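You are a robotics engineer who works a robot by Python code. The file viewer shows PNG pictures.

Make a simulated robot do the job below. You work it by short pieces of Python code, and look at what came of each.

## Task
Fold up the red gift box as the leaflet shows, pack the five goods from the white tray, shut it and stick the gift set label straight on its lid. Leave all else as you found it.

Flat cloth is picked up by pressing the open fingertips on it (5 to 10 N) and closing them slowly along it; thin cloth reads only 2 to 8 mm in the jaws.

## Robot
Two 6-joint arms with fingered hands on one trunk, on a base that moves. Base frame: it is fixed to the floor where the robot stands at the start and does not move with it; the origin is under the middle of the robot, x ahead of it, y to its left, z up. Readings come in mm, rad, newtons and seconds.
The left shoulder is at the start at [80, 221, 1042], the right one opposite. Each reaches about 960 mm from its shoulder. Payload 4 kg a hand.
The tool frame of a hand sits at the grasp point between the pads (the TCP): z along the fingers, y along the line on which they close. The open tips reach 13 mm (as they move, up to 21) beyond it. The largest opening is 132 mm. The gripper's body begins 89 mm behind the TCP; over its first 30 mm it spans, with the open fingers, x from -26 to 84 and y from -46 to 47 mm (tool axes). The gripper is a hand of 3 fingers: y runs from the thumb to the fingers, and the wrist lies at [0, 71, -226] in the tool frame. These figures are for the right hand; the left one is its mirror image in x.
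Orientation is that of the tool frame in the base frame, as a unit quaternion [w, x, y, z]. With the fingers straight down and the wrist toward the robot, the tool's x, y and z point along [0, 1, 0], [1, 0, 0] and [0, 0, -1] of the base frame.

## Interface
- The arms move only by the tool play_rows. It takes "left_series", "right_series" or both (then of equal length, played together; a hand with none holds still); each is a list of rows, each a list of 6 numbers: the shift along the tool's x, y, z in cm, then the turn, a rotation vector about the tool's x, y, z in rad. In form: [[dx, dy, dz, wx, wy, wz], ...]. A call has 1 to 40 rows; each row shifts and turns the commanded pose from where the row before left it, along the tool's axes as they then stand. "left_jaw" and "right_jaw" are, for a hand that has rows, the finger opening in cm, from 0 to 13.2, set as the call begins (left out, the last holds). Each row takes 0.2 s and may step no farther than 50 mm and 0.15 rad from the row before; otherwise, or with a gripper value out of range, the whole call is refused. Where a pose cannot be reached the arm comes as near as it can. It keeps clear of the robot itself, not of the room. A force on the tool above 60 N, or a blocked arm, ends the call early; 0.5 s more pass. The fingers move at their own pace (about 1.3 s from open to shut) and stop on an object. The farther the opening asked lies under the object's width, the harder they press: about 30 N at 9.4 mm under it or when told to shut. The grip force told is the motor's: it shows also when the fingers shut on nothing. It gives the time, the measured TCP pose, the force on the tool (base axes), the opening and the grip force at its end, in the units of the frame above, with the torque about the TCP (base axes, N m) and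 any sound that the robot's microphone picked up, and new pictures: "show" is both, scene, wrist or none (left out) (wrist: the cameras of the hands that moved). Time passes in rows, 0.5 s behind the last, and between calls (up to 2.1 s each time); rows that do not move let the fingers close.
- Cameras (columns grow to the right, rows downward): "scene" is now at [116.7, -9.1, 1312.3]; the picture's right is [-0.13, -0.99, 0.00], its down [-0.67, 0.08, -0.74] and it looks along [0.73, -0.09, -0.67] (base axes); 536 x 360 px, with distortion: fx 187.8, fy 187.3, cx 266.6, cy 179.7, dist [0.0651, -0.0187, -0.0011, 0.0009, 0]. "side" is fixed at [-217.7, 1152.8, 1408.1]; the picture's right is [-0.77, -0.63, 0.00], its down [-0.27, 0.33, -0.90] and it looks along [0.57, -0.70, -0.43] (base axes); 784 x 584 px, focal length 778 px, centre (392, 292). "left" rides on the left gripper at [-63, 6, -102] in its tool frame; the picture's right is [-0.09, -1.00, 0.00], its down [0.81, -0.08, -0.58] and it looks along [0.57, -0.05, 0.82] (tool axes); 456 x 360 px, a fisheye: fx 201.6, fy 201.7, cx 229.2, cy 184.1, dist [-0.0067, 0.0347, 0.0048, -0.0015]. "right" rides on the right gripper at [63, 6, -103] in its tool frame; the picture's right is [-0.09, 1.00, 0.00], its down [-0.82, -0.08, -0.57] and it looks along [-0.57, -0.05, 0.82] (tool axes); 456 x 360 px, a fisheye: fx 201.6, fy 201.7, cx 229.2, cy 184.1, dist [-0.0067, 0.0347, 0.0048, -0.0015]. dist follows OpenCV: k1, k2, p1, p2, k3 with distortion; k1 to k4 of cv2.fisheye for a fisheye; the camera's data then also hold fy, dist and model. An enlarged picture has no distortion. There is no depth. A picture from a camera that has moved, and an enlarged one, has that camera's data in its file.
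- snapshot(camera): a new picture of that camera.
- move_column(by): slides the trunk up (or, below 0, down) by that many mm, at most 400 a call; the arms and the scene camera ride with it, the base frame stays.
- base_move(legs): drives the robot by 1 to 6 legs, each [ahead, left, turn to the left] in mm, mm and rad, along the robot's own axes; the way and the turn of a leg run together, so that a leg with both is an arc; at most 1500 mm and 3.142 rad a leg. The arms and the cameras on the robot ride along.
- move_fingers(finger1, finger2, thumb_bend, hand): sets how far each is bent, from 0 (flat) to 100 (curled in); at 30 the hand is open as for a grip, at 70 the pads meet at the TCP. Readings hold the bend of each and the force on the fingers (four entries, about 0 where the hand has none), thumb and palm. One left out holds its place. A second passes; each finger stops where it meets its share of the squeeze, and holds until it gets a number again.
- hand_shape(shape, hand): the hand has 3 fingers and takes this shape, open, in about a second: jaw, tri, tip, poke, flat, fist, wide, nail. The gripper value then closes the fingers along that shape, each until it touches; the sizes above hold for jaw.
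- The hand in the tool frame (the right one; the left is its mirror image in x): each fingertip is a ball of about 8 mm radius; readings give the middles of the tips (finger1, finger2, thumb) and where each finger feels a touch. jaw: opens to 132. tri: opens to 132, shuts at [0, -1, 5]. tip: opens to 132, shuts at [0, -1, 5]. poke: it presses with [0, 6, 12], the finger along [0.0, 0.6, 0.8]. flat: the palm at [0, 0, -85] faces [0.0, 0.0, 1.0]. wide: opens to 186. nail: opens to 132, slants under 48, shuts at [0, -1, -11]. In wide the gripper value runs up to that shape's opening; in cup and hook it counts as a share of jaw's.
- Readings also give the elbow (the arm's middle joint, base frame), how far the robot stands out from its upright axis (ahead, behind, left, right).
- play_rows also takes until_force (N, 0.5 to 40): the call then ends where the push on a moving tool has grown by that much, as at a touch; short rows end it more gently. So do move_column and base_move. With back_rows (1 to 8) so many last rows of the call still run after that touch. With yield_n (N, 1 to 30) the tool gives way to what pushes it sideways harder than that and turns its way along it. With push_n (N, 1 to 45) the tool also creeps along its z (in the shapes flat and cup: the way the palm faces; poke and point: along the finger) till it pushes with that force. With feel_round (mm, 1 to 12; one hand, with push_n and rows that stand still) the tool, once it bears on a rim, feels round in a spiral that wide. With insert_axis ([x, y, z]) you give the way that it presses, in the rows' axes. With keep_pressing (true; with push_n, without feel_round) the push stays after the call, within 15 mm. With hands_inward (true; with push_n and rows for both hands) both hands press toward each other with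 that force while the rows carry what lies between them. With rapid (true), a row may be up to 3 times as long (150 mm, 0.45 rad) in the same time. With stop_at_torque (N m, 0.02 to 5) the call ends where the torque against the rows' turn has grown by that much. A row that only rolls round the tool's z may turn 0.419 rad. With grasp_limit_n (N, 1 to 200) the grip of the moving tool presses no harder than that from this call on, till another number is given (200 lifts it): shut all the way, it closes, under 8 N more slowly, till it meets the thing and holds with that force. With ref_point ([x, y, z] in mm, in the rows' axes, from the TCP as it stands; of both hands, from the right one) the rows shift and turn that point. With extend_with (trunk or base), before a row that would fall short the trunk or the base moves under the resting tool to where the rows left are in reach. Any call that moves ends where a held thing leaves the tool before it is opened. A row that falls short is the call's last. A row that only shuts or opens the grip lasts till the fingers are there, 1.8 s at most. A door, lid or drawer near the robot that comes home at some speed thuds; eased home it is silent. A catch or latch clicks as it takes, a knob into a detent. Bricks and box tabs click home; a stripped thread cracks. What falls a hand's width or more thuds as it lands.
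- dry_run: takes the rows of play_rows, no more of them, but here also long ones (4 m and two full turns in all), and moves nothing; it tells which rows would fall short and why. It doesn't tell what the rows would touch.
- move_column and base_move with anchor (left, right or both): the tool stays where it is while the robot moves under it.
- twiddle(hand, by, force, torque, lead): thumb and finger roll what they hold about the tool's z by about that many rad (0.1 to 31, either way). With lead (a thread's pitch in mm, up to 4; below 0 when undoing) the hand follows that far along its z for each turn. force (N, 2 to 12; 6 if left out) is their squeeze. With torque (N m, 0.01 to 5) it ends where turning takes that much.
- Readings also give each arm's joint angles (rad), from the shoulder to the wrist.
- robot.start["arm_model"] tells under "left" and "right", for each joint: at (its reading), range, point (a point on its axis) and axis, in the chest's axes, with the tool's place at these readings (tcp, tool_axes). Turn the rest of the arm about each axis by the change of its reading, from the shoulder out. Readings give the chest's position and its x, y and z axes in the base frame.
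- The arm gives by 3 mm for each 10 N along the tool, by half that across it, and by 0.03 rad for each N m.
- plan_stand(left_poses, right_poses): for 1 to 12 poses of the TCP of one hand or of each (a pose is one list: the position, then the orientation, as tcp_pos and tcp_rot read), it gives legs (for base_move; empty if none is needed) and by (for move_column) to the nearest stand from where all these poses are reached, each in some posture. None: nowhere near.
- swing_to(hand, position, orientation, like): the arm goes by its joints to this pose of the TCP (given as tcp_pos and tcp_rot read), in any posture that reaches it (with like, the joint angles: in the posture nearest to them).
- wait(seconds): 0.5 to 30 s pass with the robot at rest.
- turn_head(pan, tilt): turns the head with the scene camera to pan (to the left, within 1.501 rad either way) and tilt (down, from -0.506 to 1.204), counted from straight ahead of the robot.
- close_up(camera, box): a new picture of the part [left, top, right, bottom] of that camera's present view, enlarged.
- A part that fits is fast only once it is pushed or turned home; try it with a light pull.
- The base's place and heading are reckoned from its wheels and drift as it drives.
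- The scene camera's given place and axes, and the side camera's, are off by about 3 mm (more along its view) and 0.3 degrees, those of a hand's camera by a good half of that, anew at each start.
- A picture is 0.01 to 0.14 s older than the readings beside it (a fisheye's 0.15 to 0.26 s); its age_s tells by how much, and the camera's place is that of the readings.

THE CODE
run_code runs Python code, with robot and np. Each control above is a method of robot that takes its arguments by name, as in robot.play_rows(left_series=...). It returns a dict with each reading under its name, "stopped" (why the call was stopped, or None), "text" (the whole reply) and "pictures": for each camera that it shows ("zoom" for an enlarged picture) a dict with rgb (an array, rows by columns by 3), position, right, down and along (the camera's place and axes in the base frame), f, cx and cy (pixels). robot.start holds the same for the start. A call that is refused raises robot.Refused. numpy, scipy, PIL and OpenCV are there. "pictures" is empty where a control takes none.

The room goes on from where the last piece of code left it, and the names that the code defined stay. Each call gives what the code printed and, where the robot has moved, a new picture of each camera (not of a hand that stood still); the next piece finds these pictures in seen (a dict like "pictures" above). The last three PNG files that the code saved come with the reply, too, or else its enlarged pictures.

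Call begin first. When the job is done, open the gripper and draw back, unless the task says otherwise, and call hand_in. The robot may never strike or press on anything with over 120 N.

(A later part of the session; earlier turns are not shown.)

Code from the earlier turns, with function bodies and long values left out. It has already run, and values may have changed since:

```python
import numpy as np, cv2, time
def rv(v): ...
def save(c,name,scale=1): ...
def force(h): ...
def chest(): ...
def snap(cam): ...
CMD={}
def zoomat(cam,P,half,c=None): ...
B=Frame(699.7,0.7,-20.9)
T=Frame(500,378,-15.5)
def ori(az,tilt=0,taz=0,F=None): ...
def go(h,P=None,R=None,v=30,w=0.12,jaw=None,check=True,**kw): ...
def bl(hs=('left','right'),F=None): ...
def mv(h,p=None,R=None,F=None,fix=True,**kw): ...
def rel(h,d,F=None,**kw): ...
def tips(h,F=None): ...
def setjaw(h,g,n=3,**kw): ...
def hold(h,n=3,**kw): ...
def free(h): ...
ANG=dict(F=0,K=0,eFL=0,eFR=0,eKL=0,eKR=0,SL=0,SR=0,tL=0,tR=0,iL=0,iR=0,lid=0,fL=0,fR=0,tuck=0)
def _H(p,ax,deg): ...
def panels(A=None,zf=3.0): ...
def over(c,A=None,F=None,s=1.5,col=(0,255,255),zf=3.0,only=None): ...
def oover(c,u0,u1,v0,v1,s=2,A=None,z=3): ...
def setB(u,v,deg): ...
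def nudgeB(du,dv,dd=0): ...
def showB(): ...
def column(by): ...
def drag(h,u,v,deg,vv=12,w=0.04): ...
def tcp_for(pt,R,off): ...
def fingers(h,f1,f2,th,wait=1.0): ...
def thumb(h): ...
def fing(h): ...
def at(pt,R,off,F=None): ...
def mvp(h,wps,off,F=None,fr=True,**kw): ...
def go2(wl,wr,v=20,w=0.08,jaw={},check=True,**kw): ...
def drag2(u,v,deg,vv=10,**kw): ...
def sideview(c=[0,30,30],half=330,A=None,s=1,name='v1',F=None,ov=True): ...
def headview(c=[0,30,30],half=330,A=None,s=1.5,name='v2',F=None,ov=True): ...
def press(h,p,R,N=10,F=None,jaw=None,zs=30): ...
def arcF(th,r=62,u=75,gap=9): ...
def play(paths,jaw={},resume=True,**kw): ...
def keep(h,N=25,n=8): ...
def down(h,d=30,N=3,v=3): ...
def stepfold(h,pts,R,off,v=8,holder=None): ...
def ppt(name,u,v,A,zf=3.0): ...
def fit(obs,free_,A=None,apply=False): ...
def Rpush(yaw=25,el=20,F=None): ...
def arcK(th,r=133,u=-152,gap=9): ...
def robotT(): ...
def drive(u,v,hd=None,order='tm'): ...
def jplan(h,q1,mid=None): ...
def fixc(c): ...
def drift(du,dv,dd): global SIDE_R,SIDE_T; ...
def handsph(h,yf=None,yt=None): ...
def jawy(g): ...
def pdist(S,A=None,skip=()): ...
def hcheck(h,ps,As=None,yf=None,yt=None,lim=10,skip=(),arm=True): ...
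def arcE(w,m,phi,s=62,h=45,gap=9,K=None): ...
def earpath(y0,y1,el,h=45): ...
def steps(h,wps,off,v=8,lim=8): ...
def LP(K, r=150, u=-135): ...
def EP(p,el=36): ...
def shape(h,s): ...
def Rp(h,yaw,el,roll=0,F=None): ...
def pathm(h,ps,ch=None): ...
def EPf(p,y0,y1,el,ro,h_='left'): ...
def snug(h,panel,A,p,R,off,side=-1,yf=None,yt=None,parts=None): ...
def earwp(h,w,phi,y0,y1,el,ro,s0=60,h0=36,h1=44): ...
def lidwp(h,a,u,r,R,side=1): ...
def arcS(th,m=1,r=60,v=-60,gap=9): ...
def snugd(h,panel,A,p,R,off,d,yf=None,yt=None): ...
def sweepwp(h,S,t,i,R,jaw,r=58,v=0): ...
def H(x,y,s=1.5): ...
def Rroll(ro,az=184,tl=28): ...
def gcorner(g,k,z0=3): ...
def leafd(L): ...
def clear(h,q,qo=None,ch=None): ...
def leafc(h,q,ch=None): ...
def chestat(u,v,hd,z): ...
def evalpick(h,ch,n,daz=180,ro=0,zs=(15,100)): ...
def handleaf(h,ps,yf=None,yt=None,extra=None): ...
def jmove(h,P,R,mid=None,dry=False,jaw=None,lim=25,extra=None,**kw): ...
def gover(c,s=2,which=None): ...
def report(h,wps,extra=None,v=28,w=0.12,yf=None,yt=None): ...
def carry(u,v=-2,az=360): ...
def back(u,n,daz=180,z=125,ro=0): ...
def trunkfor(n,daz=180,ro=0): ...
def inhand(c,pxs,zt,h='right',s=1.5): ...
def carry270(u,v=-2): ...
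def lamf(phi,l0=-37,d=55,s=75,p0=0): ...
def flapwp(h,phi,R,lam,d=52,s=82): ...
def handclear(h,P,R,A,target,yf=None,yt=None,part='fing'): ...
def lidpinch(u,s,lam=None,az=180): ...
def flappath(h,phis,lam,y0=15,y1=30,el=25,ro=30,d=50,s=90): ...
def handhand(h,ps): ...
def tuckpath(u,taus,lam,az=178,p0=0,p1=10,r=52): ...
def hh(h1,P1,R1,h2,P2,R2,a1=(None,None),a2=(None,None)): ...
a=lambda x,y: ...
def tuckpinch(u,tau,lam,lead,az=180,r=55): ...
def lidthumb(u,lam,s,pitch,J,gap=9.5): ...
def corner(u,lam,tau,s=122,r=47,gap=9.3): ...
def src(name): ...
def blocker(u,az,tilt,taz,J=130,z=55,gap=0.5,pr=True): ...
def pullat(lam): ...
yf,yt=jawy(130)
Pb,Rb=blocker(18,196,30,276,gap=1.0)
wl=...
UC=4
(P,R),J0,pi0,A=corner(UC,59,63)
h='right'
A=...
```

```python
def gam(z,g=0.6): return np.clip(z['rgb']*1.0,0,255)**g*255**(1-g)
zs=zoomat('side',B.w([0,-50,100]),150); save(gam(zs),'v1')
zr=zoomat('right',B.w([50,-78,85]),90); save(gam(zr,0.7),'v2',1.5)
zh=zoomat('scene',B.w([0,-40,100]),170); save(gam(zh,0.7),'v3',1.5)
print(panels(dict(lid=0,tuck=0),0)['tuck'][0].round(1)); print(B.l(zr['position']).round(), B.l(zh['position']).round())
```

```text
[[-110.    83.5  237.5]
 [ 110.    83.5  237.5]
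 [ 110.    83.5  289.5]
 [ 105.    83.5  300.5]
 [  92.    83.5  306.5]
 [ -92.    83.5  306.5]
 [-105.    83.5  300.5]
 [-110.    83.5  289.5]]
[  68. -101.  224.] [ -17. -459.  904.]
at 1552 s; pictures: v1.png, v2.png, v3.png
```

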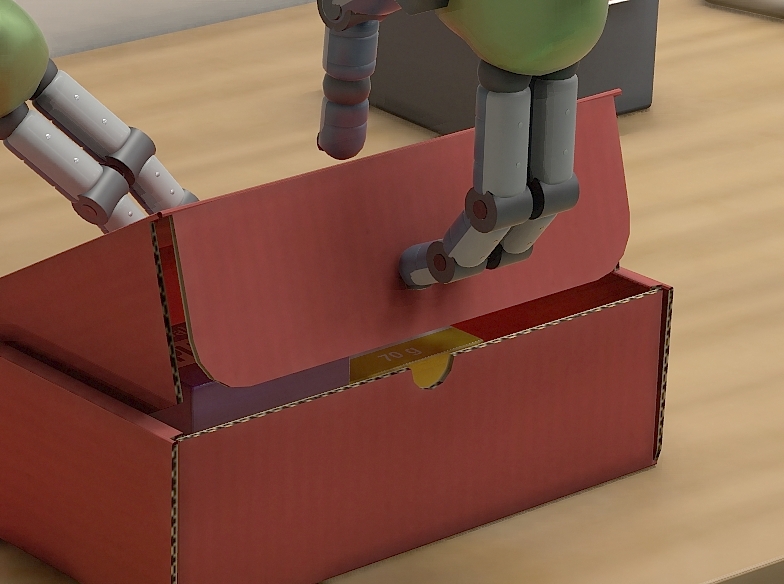

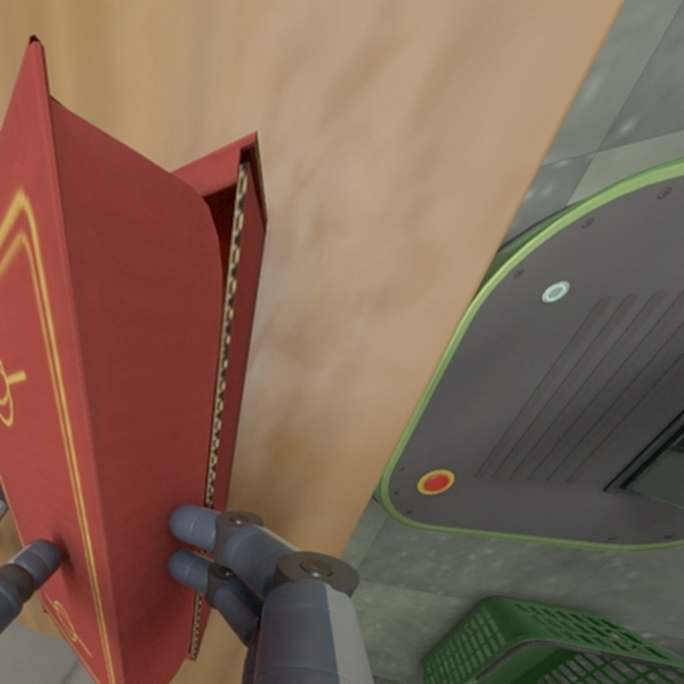

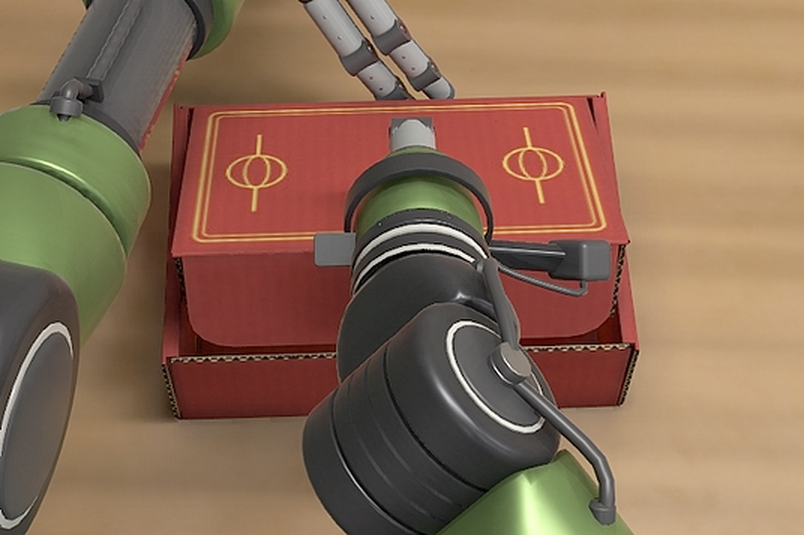

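```python
h='right'
rel(h,[0,4,-1],F=B,v=1.5); hold(h,3); bl(F=B)
zs=zoomat('side',B.w([0,-50,100]),150); save(gam(zs),'v1')
zr=zoomat('right',B.w([50,-78,85]),90); save(gam(zr,0.7),'v2',1.5)
```

```text
left p [ -1.8 165.1  53.3] cmd [ -2.8 166.4  53. ] z [ 0.5   0.05 -0.86] y [ 0.25 -0.96  0.09] F [0.2 2.3 0.1] gap 131.0 gf 0.1 ff [2.5, 0.1, 0.0, 0.0, 0.0, 0.0] m 0.52
right p [  5.8 -45.9 136.3] cmd [  4.  -46.2 135.4] z [ 0.    0.46 -0.89] y [ 0.   -0.89 -0.46] F [-0.  -3.2  1.7] gap 50.4 gf 0.0 ff [1.6, 1.7, 0.0, 0.1, 0.0, 0.0] m 0.69
at 1554 s; pictures: scene, right, side, v1.png, v2.png
```

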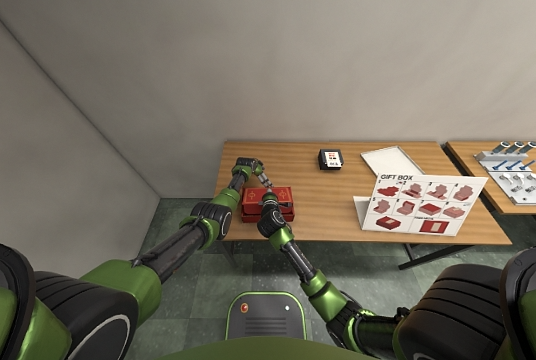

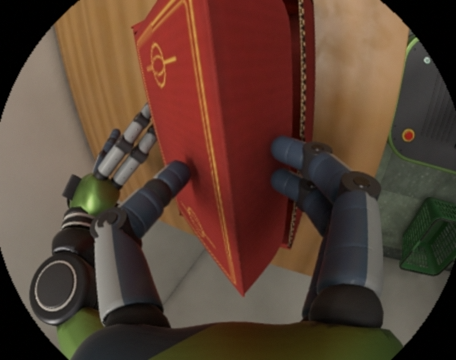

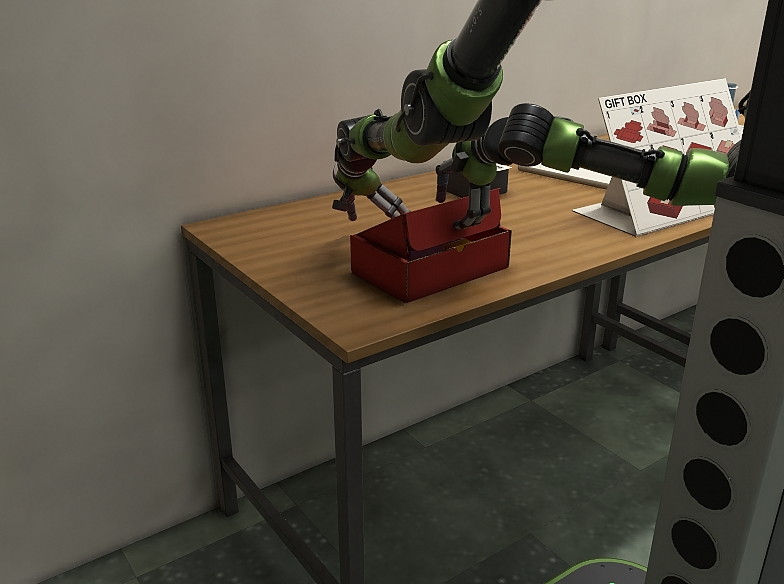

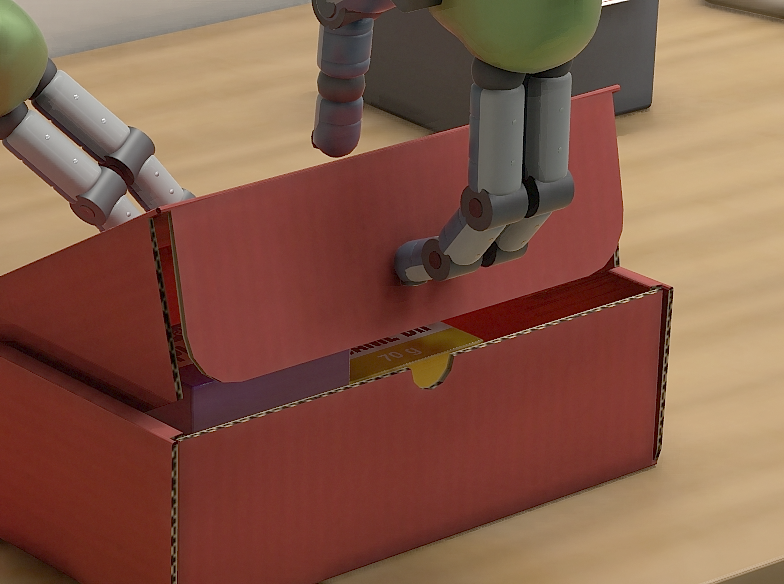

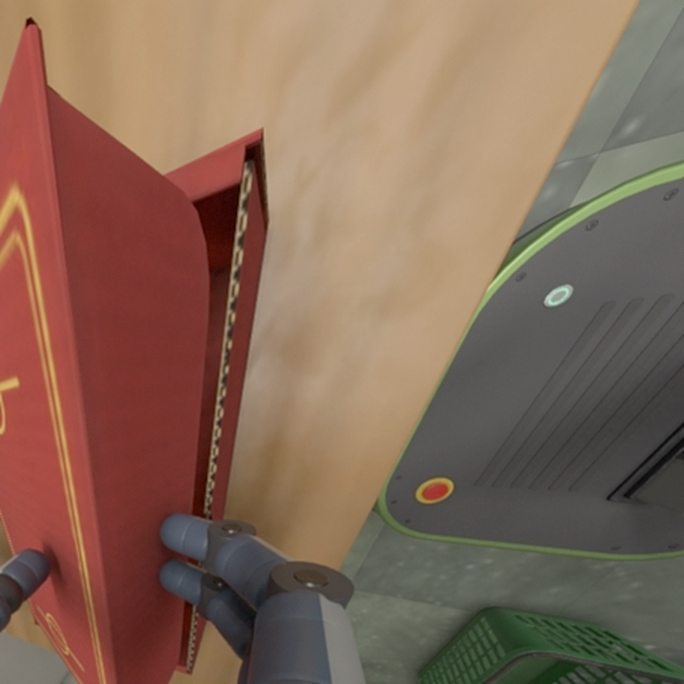

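```python
h='right'
def hingerot(pose,deg,dv=2.0):
    P,R=pose; c=B.w([0,82+dv,77.5]); Q=rv(B.d([1,0,0])*np.radians(deg)); return (c+Q@(P-c),Q@R)
S0=CMD[h]
print(B.l(hingerot(S0,8)[0]))
for k,d in enumerate((4,8)):
    go(h,[hingerot(S0,d)],v=2.5,w=0.02); hold(h,3); bl(F=B)
    if abs(force(h)[2])>5: break
print(tips(h,B).round(1))
zs=zoomat('side',B.w([0,-50,100]),150); save(gam(zs),'v1')
zr=zoomat('right',B.w([50,-78,85]),90); save(gam(zr,0.7),'v2',1.5)
```

```text
[  4.    -52.961 116.758]
left p [ -0.9 166.7  54.1] cmd [ -2.8 166.4  53. ] z [ 0.5   0.05 -0.86] y [ 0.25 -0.96  0.09] F [-0.3  3.1  0.1] gap 130.6 gf 0.0 ff [3.0, 0.0, 0.1, 0.1, 0.0, 0.0] m 0.52
right p [  6.  -48.8 125.5] cmd [  4.  -49.9 126.2] z [ 0.    0.53 -0.85] y [ 0.01 -0.85 -0.53] F [ 0.3 -2.9  1.7] gap 49.2 gf 0.1 ff [1.4, 1.5, 0.1, 0.0, 0.1, 0.0] m 0.72
left p [ -0.9 166.8  54. ] cmd [ -2.8 166.4  53. ] z [ 0.5   0.05 -0.86] y [ 0.25 -0.96  0.09] F [-0.   3.3 -0.3] gap 130.5 gf 0.0 ff [3.1, 0.0, 0.0, 0.0, 0.0, 0.0] m 0.52
right p [  5.6 -51.3 116.7] cmd [  4.  -53.  116.8] z [ 0.    0.58 -0.81] y [ 0.01 -0.81 -0.58] F [ 0.2 -2.2  1.2] gap 50.3 gf 0.0 ff [1.2, 1.2, 0.0, 0.1, 0.0, 0.0] m 0.75
[[ 17.7 -75.   93.8]
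 [ -7.  -75.8  93.3]
 [  4.9 -21.6 133.6]]
at 1558 s; pictures: scene, right, side, v1.png, v2.png
```

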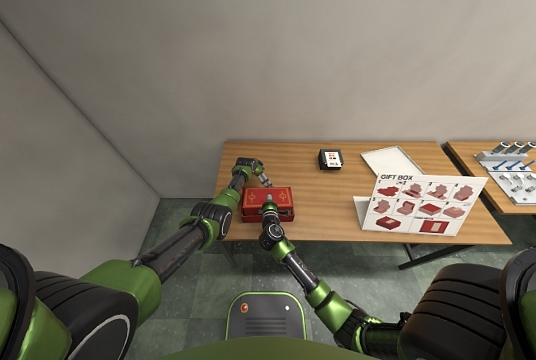

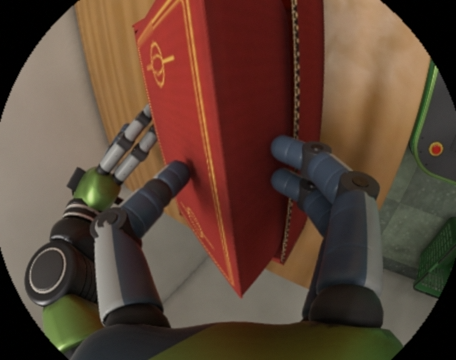

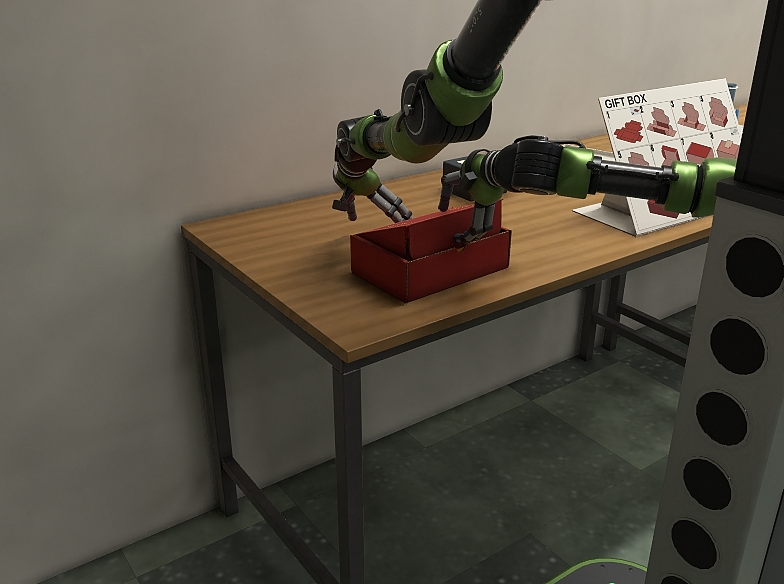

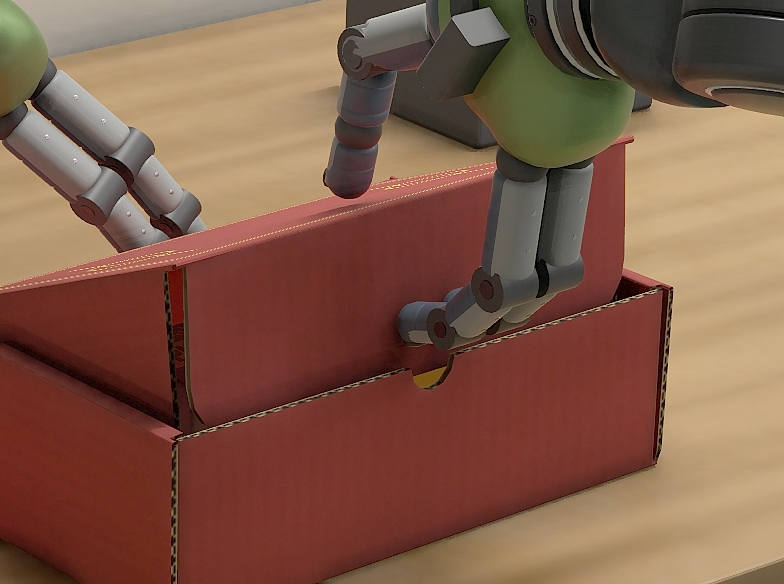

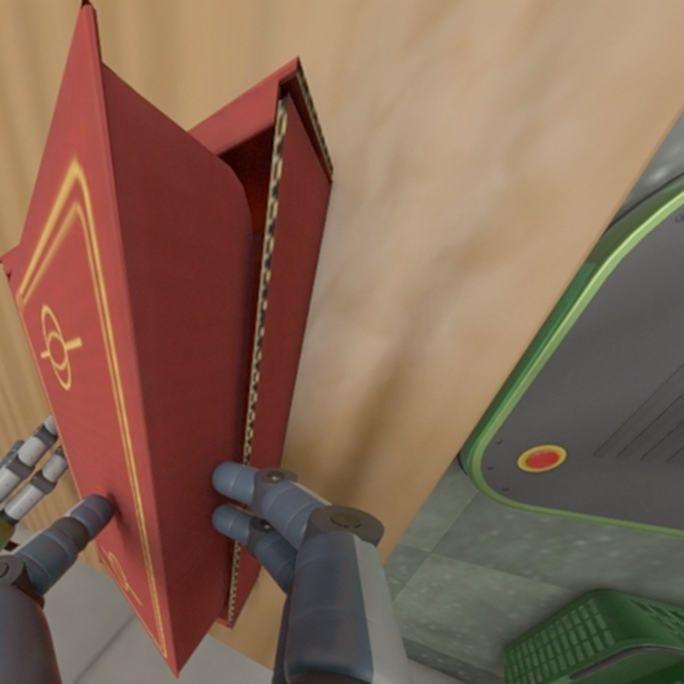

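```python
h='right'
def tp(v,z,pitch,J=50,u=4):
    R=ori(180,abs(pitch),0 if pitch>0 else 180,B); return at([u,v,z],R,[0,jawy(J)[1],4.],B)
print(B.l(CMD[h][0]+CMD[h][1]@[0,jawy(50)[1],4.]))
for w_ in [(-22.5,125,28),(-28,120,22),(-40,112,14),(-46,105,9)]:
    go(h,[tp(*w_)],v=2.5,w=0.03); hold(h,3); bl(F=B)
    if abs(force(h)[2])>7: break
print(tips(h,B).round(1))
zs=zoomat('side',B.w([0,-30,80]),170); save(gam(zs),'v1')
zr=zoomat('right',B.w([50,-78,85]),90); save(gam(zr,0.7),'v2',1.5)
```

```text
[  4.    -22.995 133.313]
left p [ -0.9 166.8  54. ] cmd [ -2.8 166.4  53. ] z [ 0.5   0.05 -0.86] y [ 0.25 -0.96  0.09] F [-0.   3.3 -0.4] gap 130.5 gf 0.1 ff [3.0, 0.0, 0.0, 0.0, 0.0, 0.1] m 0.52
right p [  5.7 -52.6 112.8] cmd [  4.  -54.4 112.6] z [-0.    0.47 -0.88] y [ 0.   -0.88 -0.47] F [-0.1 -2.   2.1] gap 51.6 gf 0.0 ff [1.0, 1.7, 0.0, 0.1, 2.3, 0.0] m 0.73
left p [ -0.6 167.   53.3] cmd [ -2.8 166.4  53. ] z [ 0.5   0.06 -0.86] y [ 0.26 -0.96  0.09] F [0.  0.5 0.3] gap 130.5 gf 0.1 ff [0.0, 0.1, 0.1, 0.0, 0.0, 0.0] m 0.52
right p [  6.4 -60.6 111.4] cmd [  4. -61. 111.] z [ 0.    0.37 -0.93] y [ 0.   -0.93 -0.37] F [0.  0.8 1. ] gap 49.9 gf 0.0 ff [0.1, 0.1, 0.1, 0.0, 1.2, 0.0] m 0.69
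left p [ -0.5 167.2  53.4] cmd [ -2.8 166.4  53. ] z [ 0.5   0.05 -0.86] y [ 0.25 -0.96  0.09] F [-0.1  0.3 -0.2] gap 130.5 gf 0.0 ff [0.1, 0.0, 0.1, 0.1, 0.1, 0.1] m 0.52
right p [  7.2 -72.3 107.6] cmd [  4.  -74.  107.7] z [-0.    0.25 -0.97] y [ 0.   -0.97 -0.25] F [0.2 1.2 1.4] gap 49.9 gf 0.0 ff [0.0, 0.0, 0.0, 0.0, 1.5, 0.0] m 0.56
left p [ -0.5 167.2  53.5] cmd [ -2.8 166.4  53. ] z [ 0.5   0.05 -0.86] y [ 0.25 -0.96  0.09] F [-0.3  0.1  0.3] gap 130.5 gf 0.1 ff [0.0, 0.0, 0.1, 0.0, 0.0, 0.1] m 0.52
right p [  7.3 -76.7 104.5] cmd [  4.  -80.2 103.6] z [-0.    0.16 -0.99] y [ 0.   -0.99 -0.16] F [0.3 1.4 2.2] gap 50.5 gf 0.0 ff [0.1, 0.0, 0.0, 0.0, 2.7, 0.0] m 0.5
[[  19.1 -107.8   94.1]
 [  -4.7 -107.9   95. ]
 [   7.3  -43.   106.5]]
at 1567 s; pictures: scene, right, side, v1.png, v2.png
```

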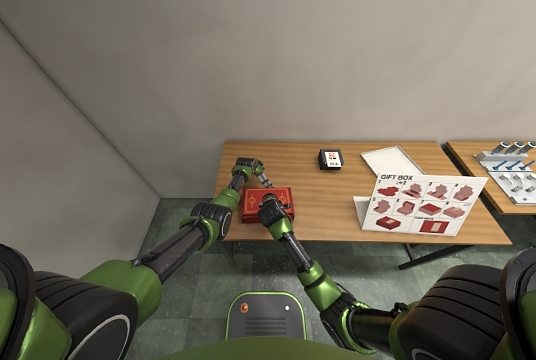

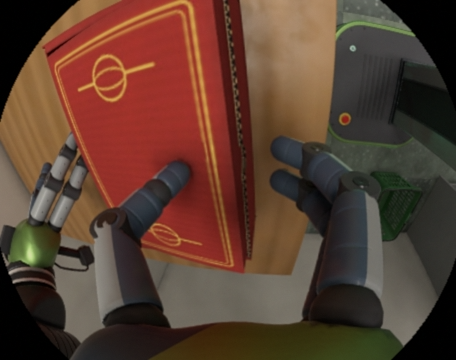

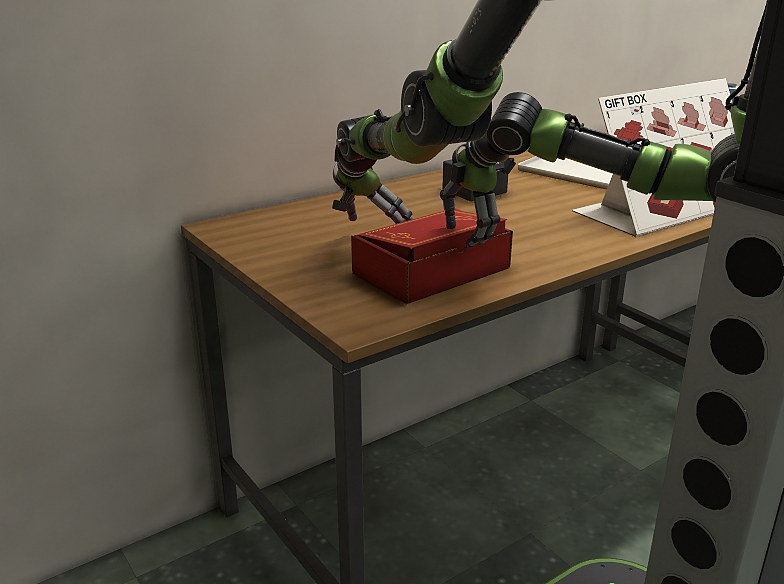

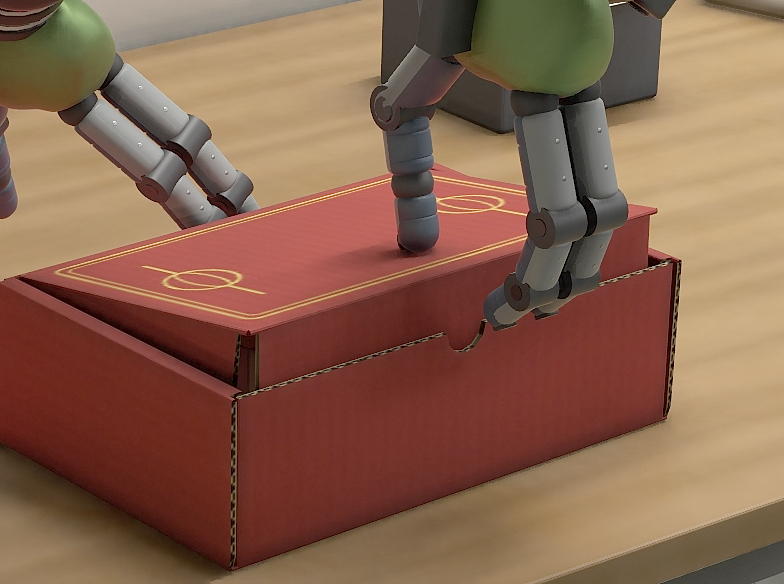

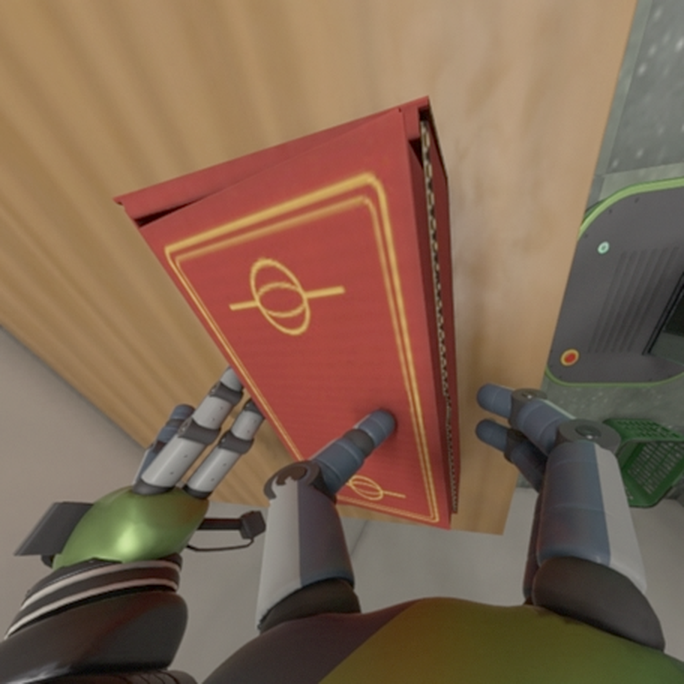

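```python
h='right'
for z_ in (99,94,90,87,85,83):
    go(h,[tp(-46,z_,5)],v=2.0,w=0.03); r=hold(h,3); bl(h,B); print('   thumb',tips(h,B)[2].round(1))
    if abs(force(h)[2])>6: break
zs=zoomat('side',B.w([0,-30,60]),170); save(gam(zs),'v1')
zr=zoomat('right',B.w([50,-60,80]),90); save(gam(zr,0.7),'v2',1.5)
```

```text
right p [  7.  -78.7 100.8] cmd [  4.  -80.2 100. ] z [ 0.01  0.09 -1.  ] y [ 0.   -1.   -0.09] F [ 0.2 -0.3  2.3] gap 49.9 gf 0.1 ff [0.0, 0.0, 0.0, 0.1, 2.0, 0.1] m 0.46
   thumb [  6.3 -45.   99.9]
right p [  6.  -78.4  95.6] cmd [  4.  -80.2  95. ] z [ 0.    0.09 -1.  ] y [ 0.   -1.   -0.09] F [-0.2 -0.5  2.5] gap 50.7 gf 0.0 ff [0.0, 0.1, 0.0, 0.0, 1.5, 0.0] m 0.46
   thumb [  6.3 -43.1  94.8]
right p [  5.5 -77.1  90.9] cmd [  4.  -80.2  91. ] z [ 0.    0.09 -1.  ] y [ 0.   -1.   -0.09] F [0.  0.7 2.4] gap 50.3 gf 0.1 ff [0.1, 0.0, 0.0, 0.1, 2.3, 0.0] m 0.46
   thumb [  5.9 -43.1  90.1]
right p [  5.4 -78.2  88.5] cmd [  4.  -80.2  88. ] z [ 0.    0.09 -1.  ] y [ 0.   -1.   -0.09] F [0.  0.6 2.4] gap 50.2 gf 0.0 ff [0.0, 0.0, 0.0, 0.0, 1.7, 0.1] m 0.47
   thumb [  5.8 -44.3  87.6]
right p [  4.9 -78.9  86.1] cmd [  4.  -80.2  86. ] z [ 0.    0.09 -1.  ] y [ 0.   -1.   -0.09] F [0.1 0.1 0.5] gap 50.0 gf 0.0 ff [0.0, 0.0, 0.0, 0.0, 0.8, 0.0] m 0.47
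   thumb [  5.3 -44.9  85.1]
right p [  5.5 -78.2  86. ] cmd [  4.  -80.2  84. ] z [ 0.    0.09 -1.  ] y [ 0.   -1.   -0.09] F [ 0.4 -0.9  3.6] gap 50.4 gf 0.1 ff [0.0, 0.0, 0.0, 0.0, 3.0, 0.0] m 0.48
   thumb [  5.8 -44.3  85.2]
at 1577 s; pictures: scene, right, side, v1.png, v2.png
```

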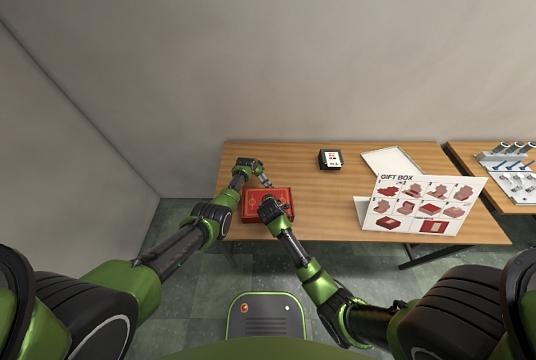

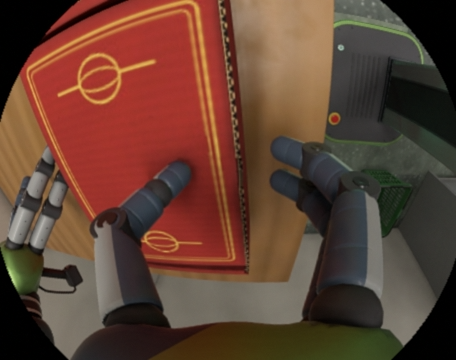

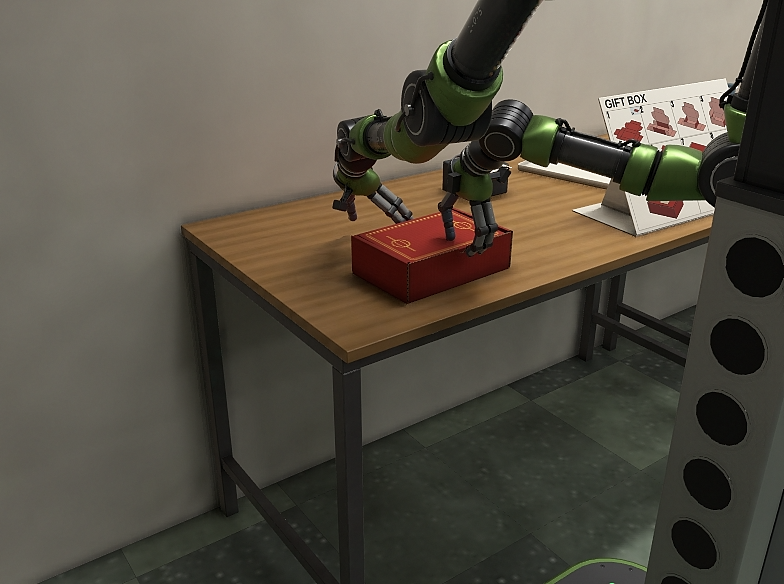

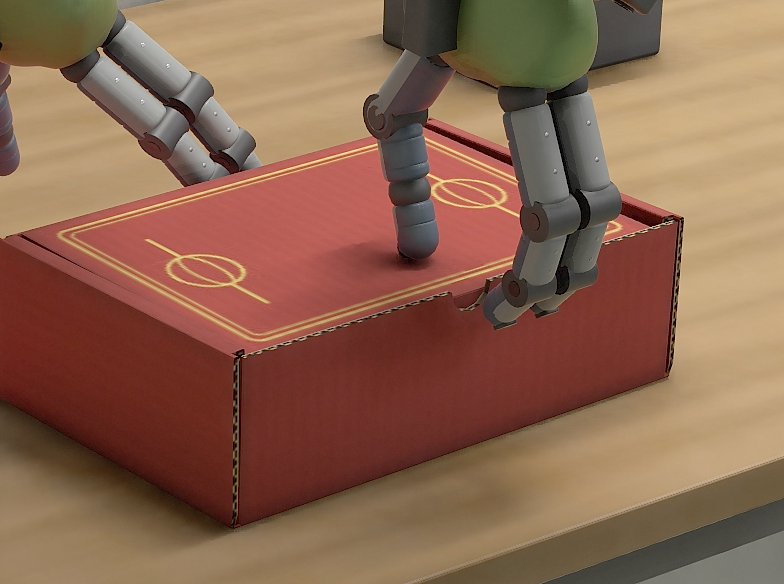

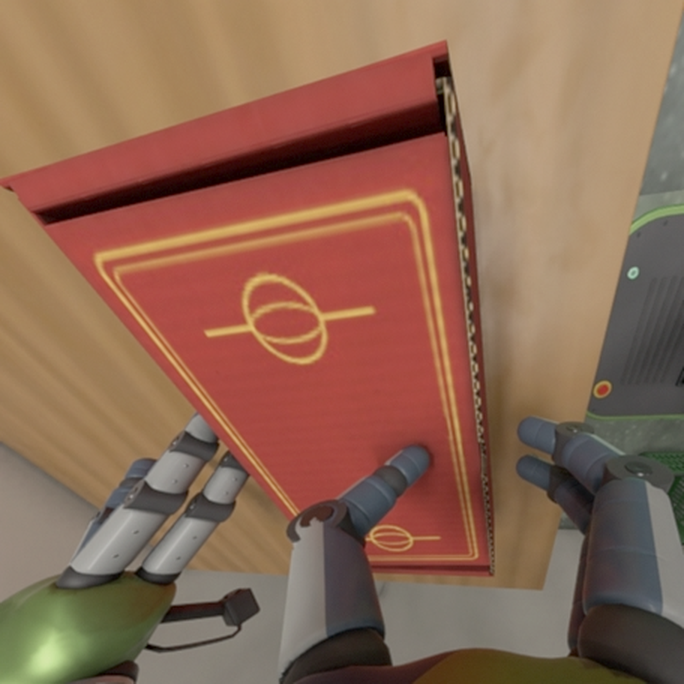

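```python
h='right'
for z_ in (87,91,97,110):
    go(h,[tp(-46,z_,5)],v=2.5,w=0.03); r=hold(h,3); bl(h,B); print('   thumb',tips(h,B)[2].round(1))
rel(h,[0,0,60],F=B,v=15)
robot.wait(seconds=3)
zs=zoomat('side',B.w([0,-30,60]),170); save(gam(zs),'v1')
zr=zoomat('right',B.w([0,-30,80]),170); save(gam(zr,0.7),'v2',1.5)
```

```text
right p [  4.5 -77.4  86.1] cmd [  4.  -80.2  88. ] z [ 0.01  0.09 -1.  ] y [ 0.   -1.   -0.09] F [ 0.   0.1 -0.1] gap 50.2 gf 0.1 ff [0.1, 0.0, 0.0, 0.0, 0.0, 0.0] m 0.47
   thumb [  4.5 -41.5  84.2]
right p [  5.1 -78.6  90.2] cmd [  4.  -80.2  92. ] z [ 0.01  0.09 -1.  ] y [ 0.   -1.   -0.09] F [ 0.2 -0.1 -0. ] gap 50.2 gf 0.0 ff [0.0, 0.1, 0.1, 0.0, 0.1, 0.1] m 0.47
   thumb [  5.1 -42.7  88.3]
right p [  6.  -77.2  97.5] cmd [  4.  -80.2  98. ] z [ 0.01  0.09 -1.  ] y [ 0.   -1.   -0.09] F [-0.4 -0.1  0.1] gap 50.2 gf 0.1 ff [0.1, 0.0, 0.0, 0.0, 0.0, 0.1] m 0.46
   thumb [  6.  -41.3  95.6]
right p [  5.3 -77.6 111.9] cmd [  4.  -80.2 111. ] z [ 0.01  0.09 -1.  ] y [ 0.   -1.   -0.09] F [-0.2 -0.   0.2] gap 50.2 gf 0.1 ff [0.0, 0.1, 0.0, 0.0, 0.0, 0.1] m 0.44
   thumb [  5.3 -41.7 110. ]
at 1588 s; pictures: scene, right, side, v1.png, v2.png
```

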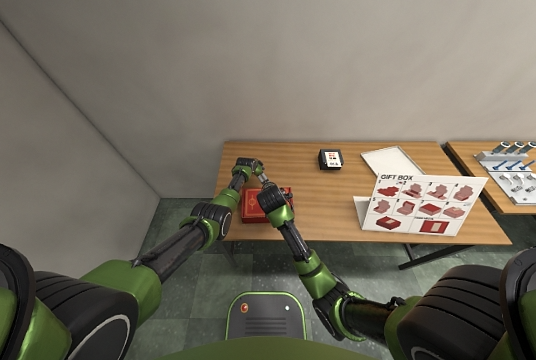

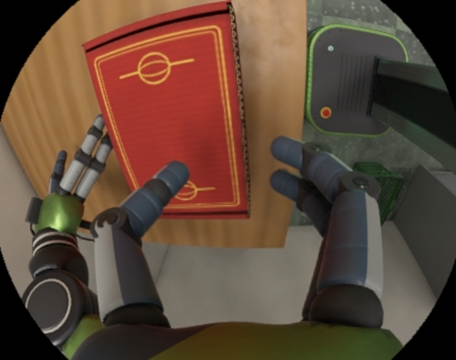

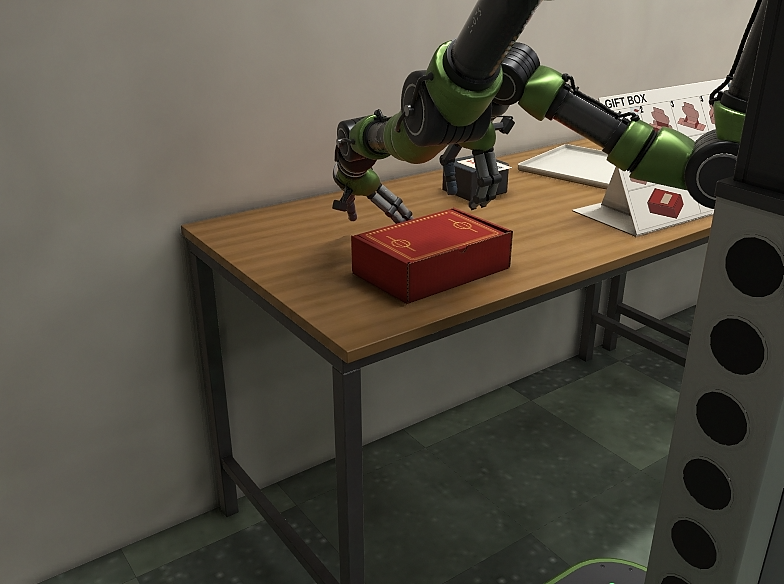

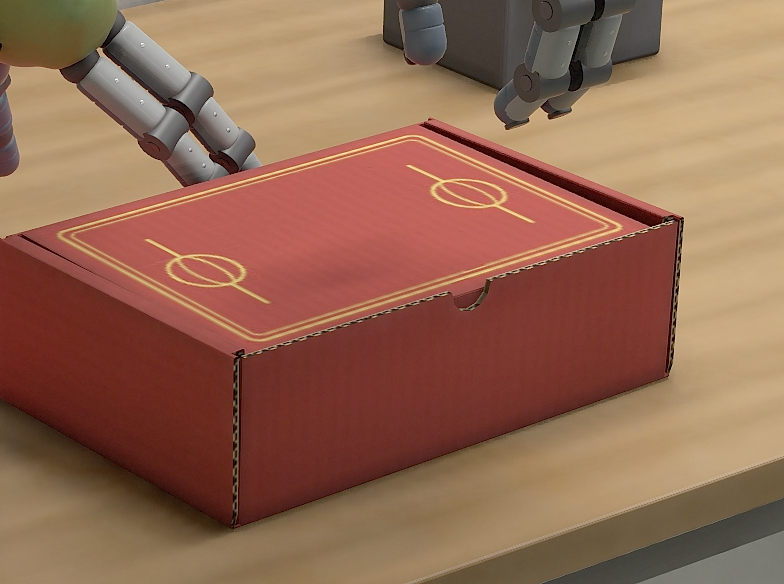

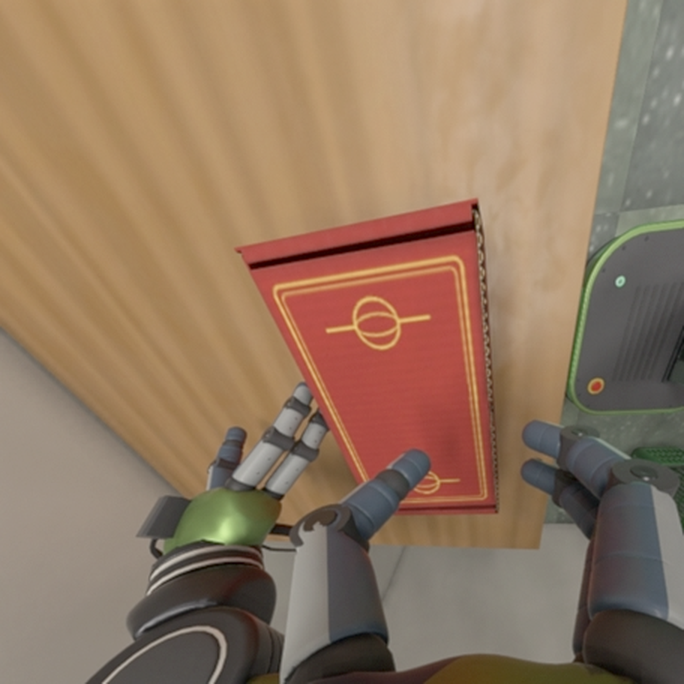

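```python
ANG.update(lid=91.3,tuck=89)
h='left'; free(h)
go(h,[(Pb+B.d([-10,5,15]),Rb),(Pb+B.d([-50,8,60]),Rb),(B.w([-150,150,170]),ori(210,28,285,B)),(B.w([-230,60,200]),ori(240,20,290,B))],v=22)
h='right'; free(h)
go(h,[(B.w([60,-90,260]),ori(180,15,0,B)),(B.w([170,-110,300]),ori(170,25,0,B))])
c=snap('scene'); 
z=zoomat('scene',T.w([960,110,135]),260); save(z,'v1',2)
headview([0,0,80],200,name='v2')
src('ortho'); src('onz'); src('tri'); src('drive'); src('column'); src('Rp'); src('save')
```

```text
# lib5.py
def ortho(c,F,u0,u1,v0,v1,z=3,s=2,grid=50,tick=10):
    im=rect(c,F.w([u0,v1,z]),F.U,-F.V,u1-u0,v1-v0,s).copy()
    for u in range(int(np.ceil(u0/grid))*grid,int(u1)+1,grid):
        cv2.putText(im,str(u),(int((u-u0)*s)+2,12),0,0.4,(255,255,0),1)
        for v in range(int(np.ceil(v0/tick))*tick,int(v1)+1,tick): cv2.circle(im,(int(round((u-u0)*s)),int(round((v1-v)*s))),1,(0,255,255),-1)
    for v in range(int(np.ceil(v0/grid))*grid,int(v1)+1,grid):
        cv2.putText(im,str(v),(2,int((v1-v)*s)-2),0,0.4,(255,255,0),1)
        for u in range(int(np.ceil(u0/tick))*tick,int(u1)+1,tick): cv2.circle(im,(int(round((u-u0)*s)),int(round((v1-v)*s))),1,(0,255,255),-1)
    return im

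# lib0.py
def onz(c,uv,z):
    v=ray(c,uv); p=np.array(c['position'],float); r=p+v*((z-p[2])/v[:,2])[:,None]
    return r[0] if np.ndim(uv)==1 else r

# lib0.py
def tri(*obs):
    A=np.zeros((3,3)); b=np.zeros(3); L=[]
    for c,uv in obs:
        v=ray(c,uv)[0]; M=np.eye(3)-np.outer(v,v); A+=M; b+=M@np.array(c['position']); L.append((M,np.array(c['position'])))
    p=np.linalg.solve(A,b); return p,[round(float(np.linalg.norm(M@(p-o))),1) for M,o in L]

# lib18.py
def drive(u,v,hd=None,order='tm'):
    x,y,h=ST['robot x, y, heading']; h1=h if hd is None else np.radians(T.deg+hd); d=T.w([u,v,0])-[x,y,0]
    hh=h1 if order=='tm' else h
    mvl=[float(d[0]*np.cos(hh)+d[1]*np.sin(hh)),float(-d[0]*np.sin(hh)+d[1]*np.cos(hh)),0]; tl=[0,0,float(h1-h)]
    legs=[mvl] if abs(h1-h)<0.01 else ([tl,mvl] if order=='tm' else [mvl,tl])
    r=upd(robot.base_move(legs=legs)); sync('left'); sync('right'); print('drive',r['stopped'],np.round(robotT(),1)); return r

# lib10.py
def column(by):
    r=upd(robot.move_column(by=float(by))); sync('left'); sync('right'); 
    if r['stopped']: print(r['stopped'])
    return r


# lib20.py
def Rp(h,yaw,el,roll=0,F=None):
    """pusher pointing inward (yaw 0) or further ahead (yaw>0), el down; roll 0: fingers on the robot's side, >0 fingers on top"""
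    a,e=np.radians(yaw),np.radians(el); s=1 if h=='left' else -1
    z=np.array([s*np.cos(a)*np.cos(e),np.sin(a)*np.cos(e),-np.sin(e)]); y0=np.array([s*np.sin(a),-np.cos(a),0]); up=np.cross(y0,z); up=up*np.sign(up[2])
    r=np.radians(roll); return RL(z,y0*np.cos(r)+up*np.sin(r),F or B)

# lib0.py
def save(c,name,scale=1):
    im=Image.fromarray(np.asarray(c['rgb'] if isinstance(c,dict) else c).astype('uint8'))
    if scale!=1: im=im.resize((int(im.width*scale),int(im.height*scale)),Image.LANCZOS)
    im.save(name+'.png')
at 1594 s; pictures: scene, right, left, side, v1.png, v2.png
```

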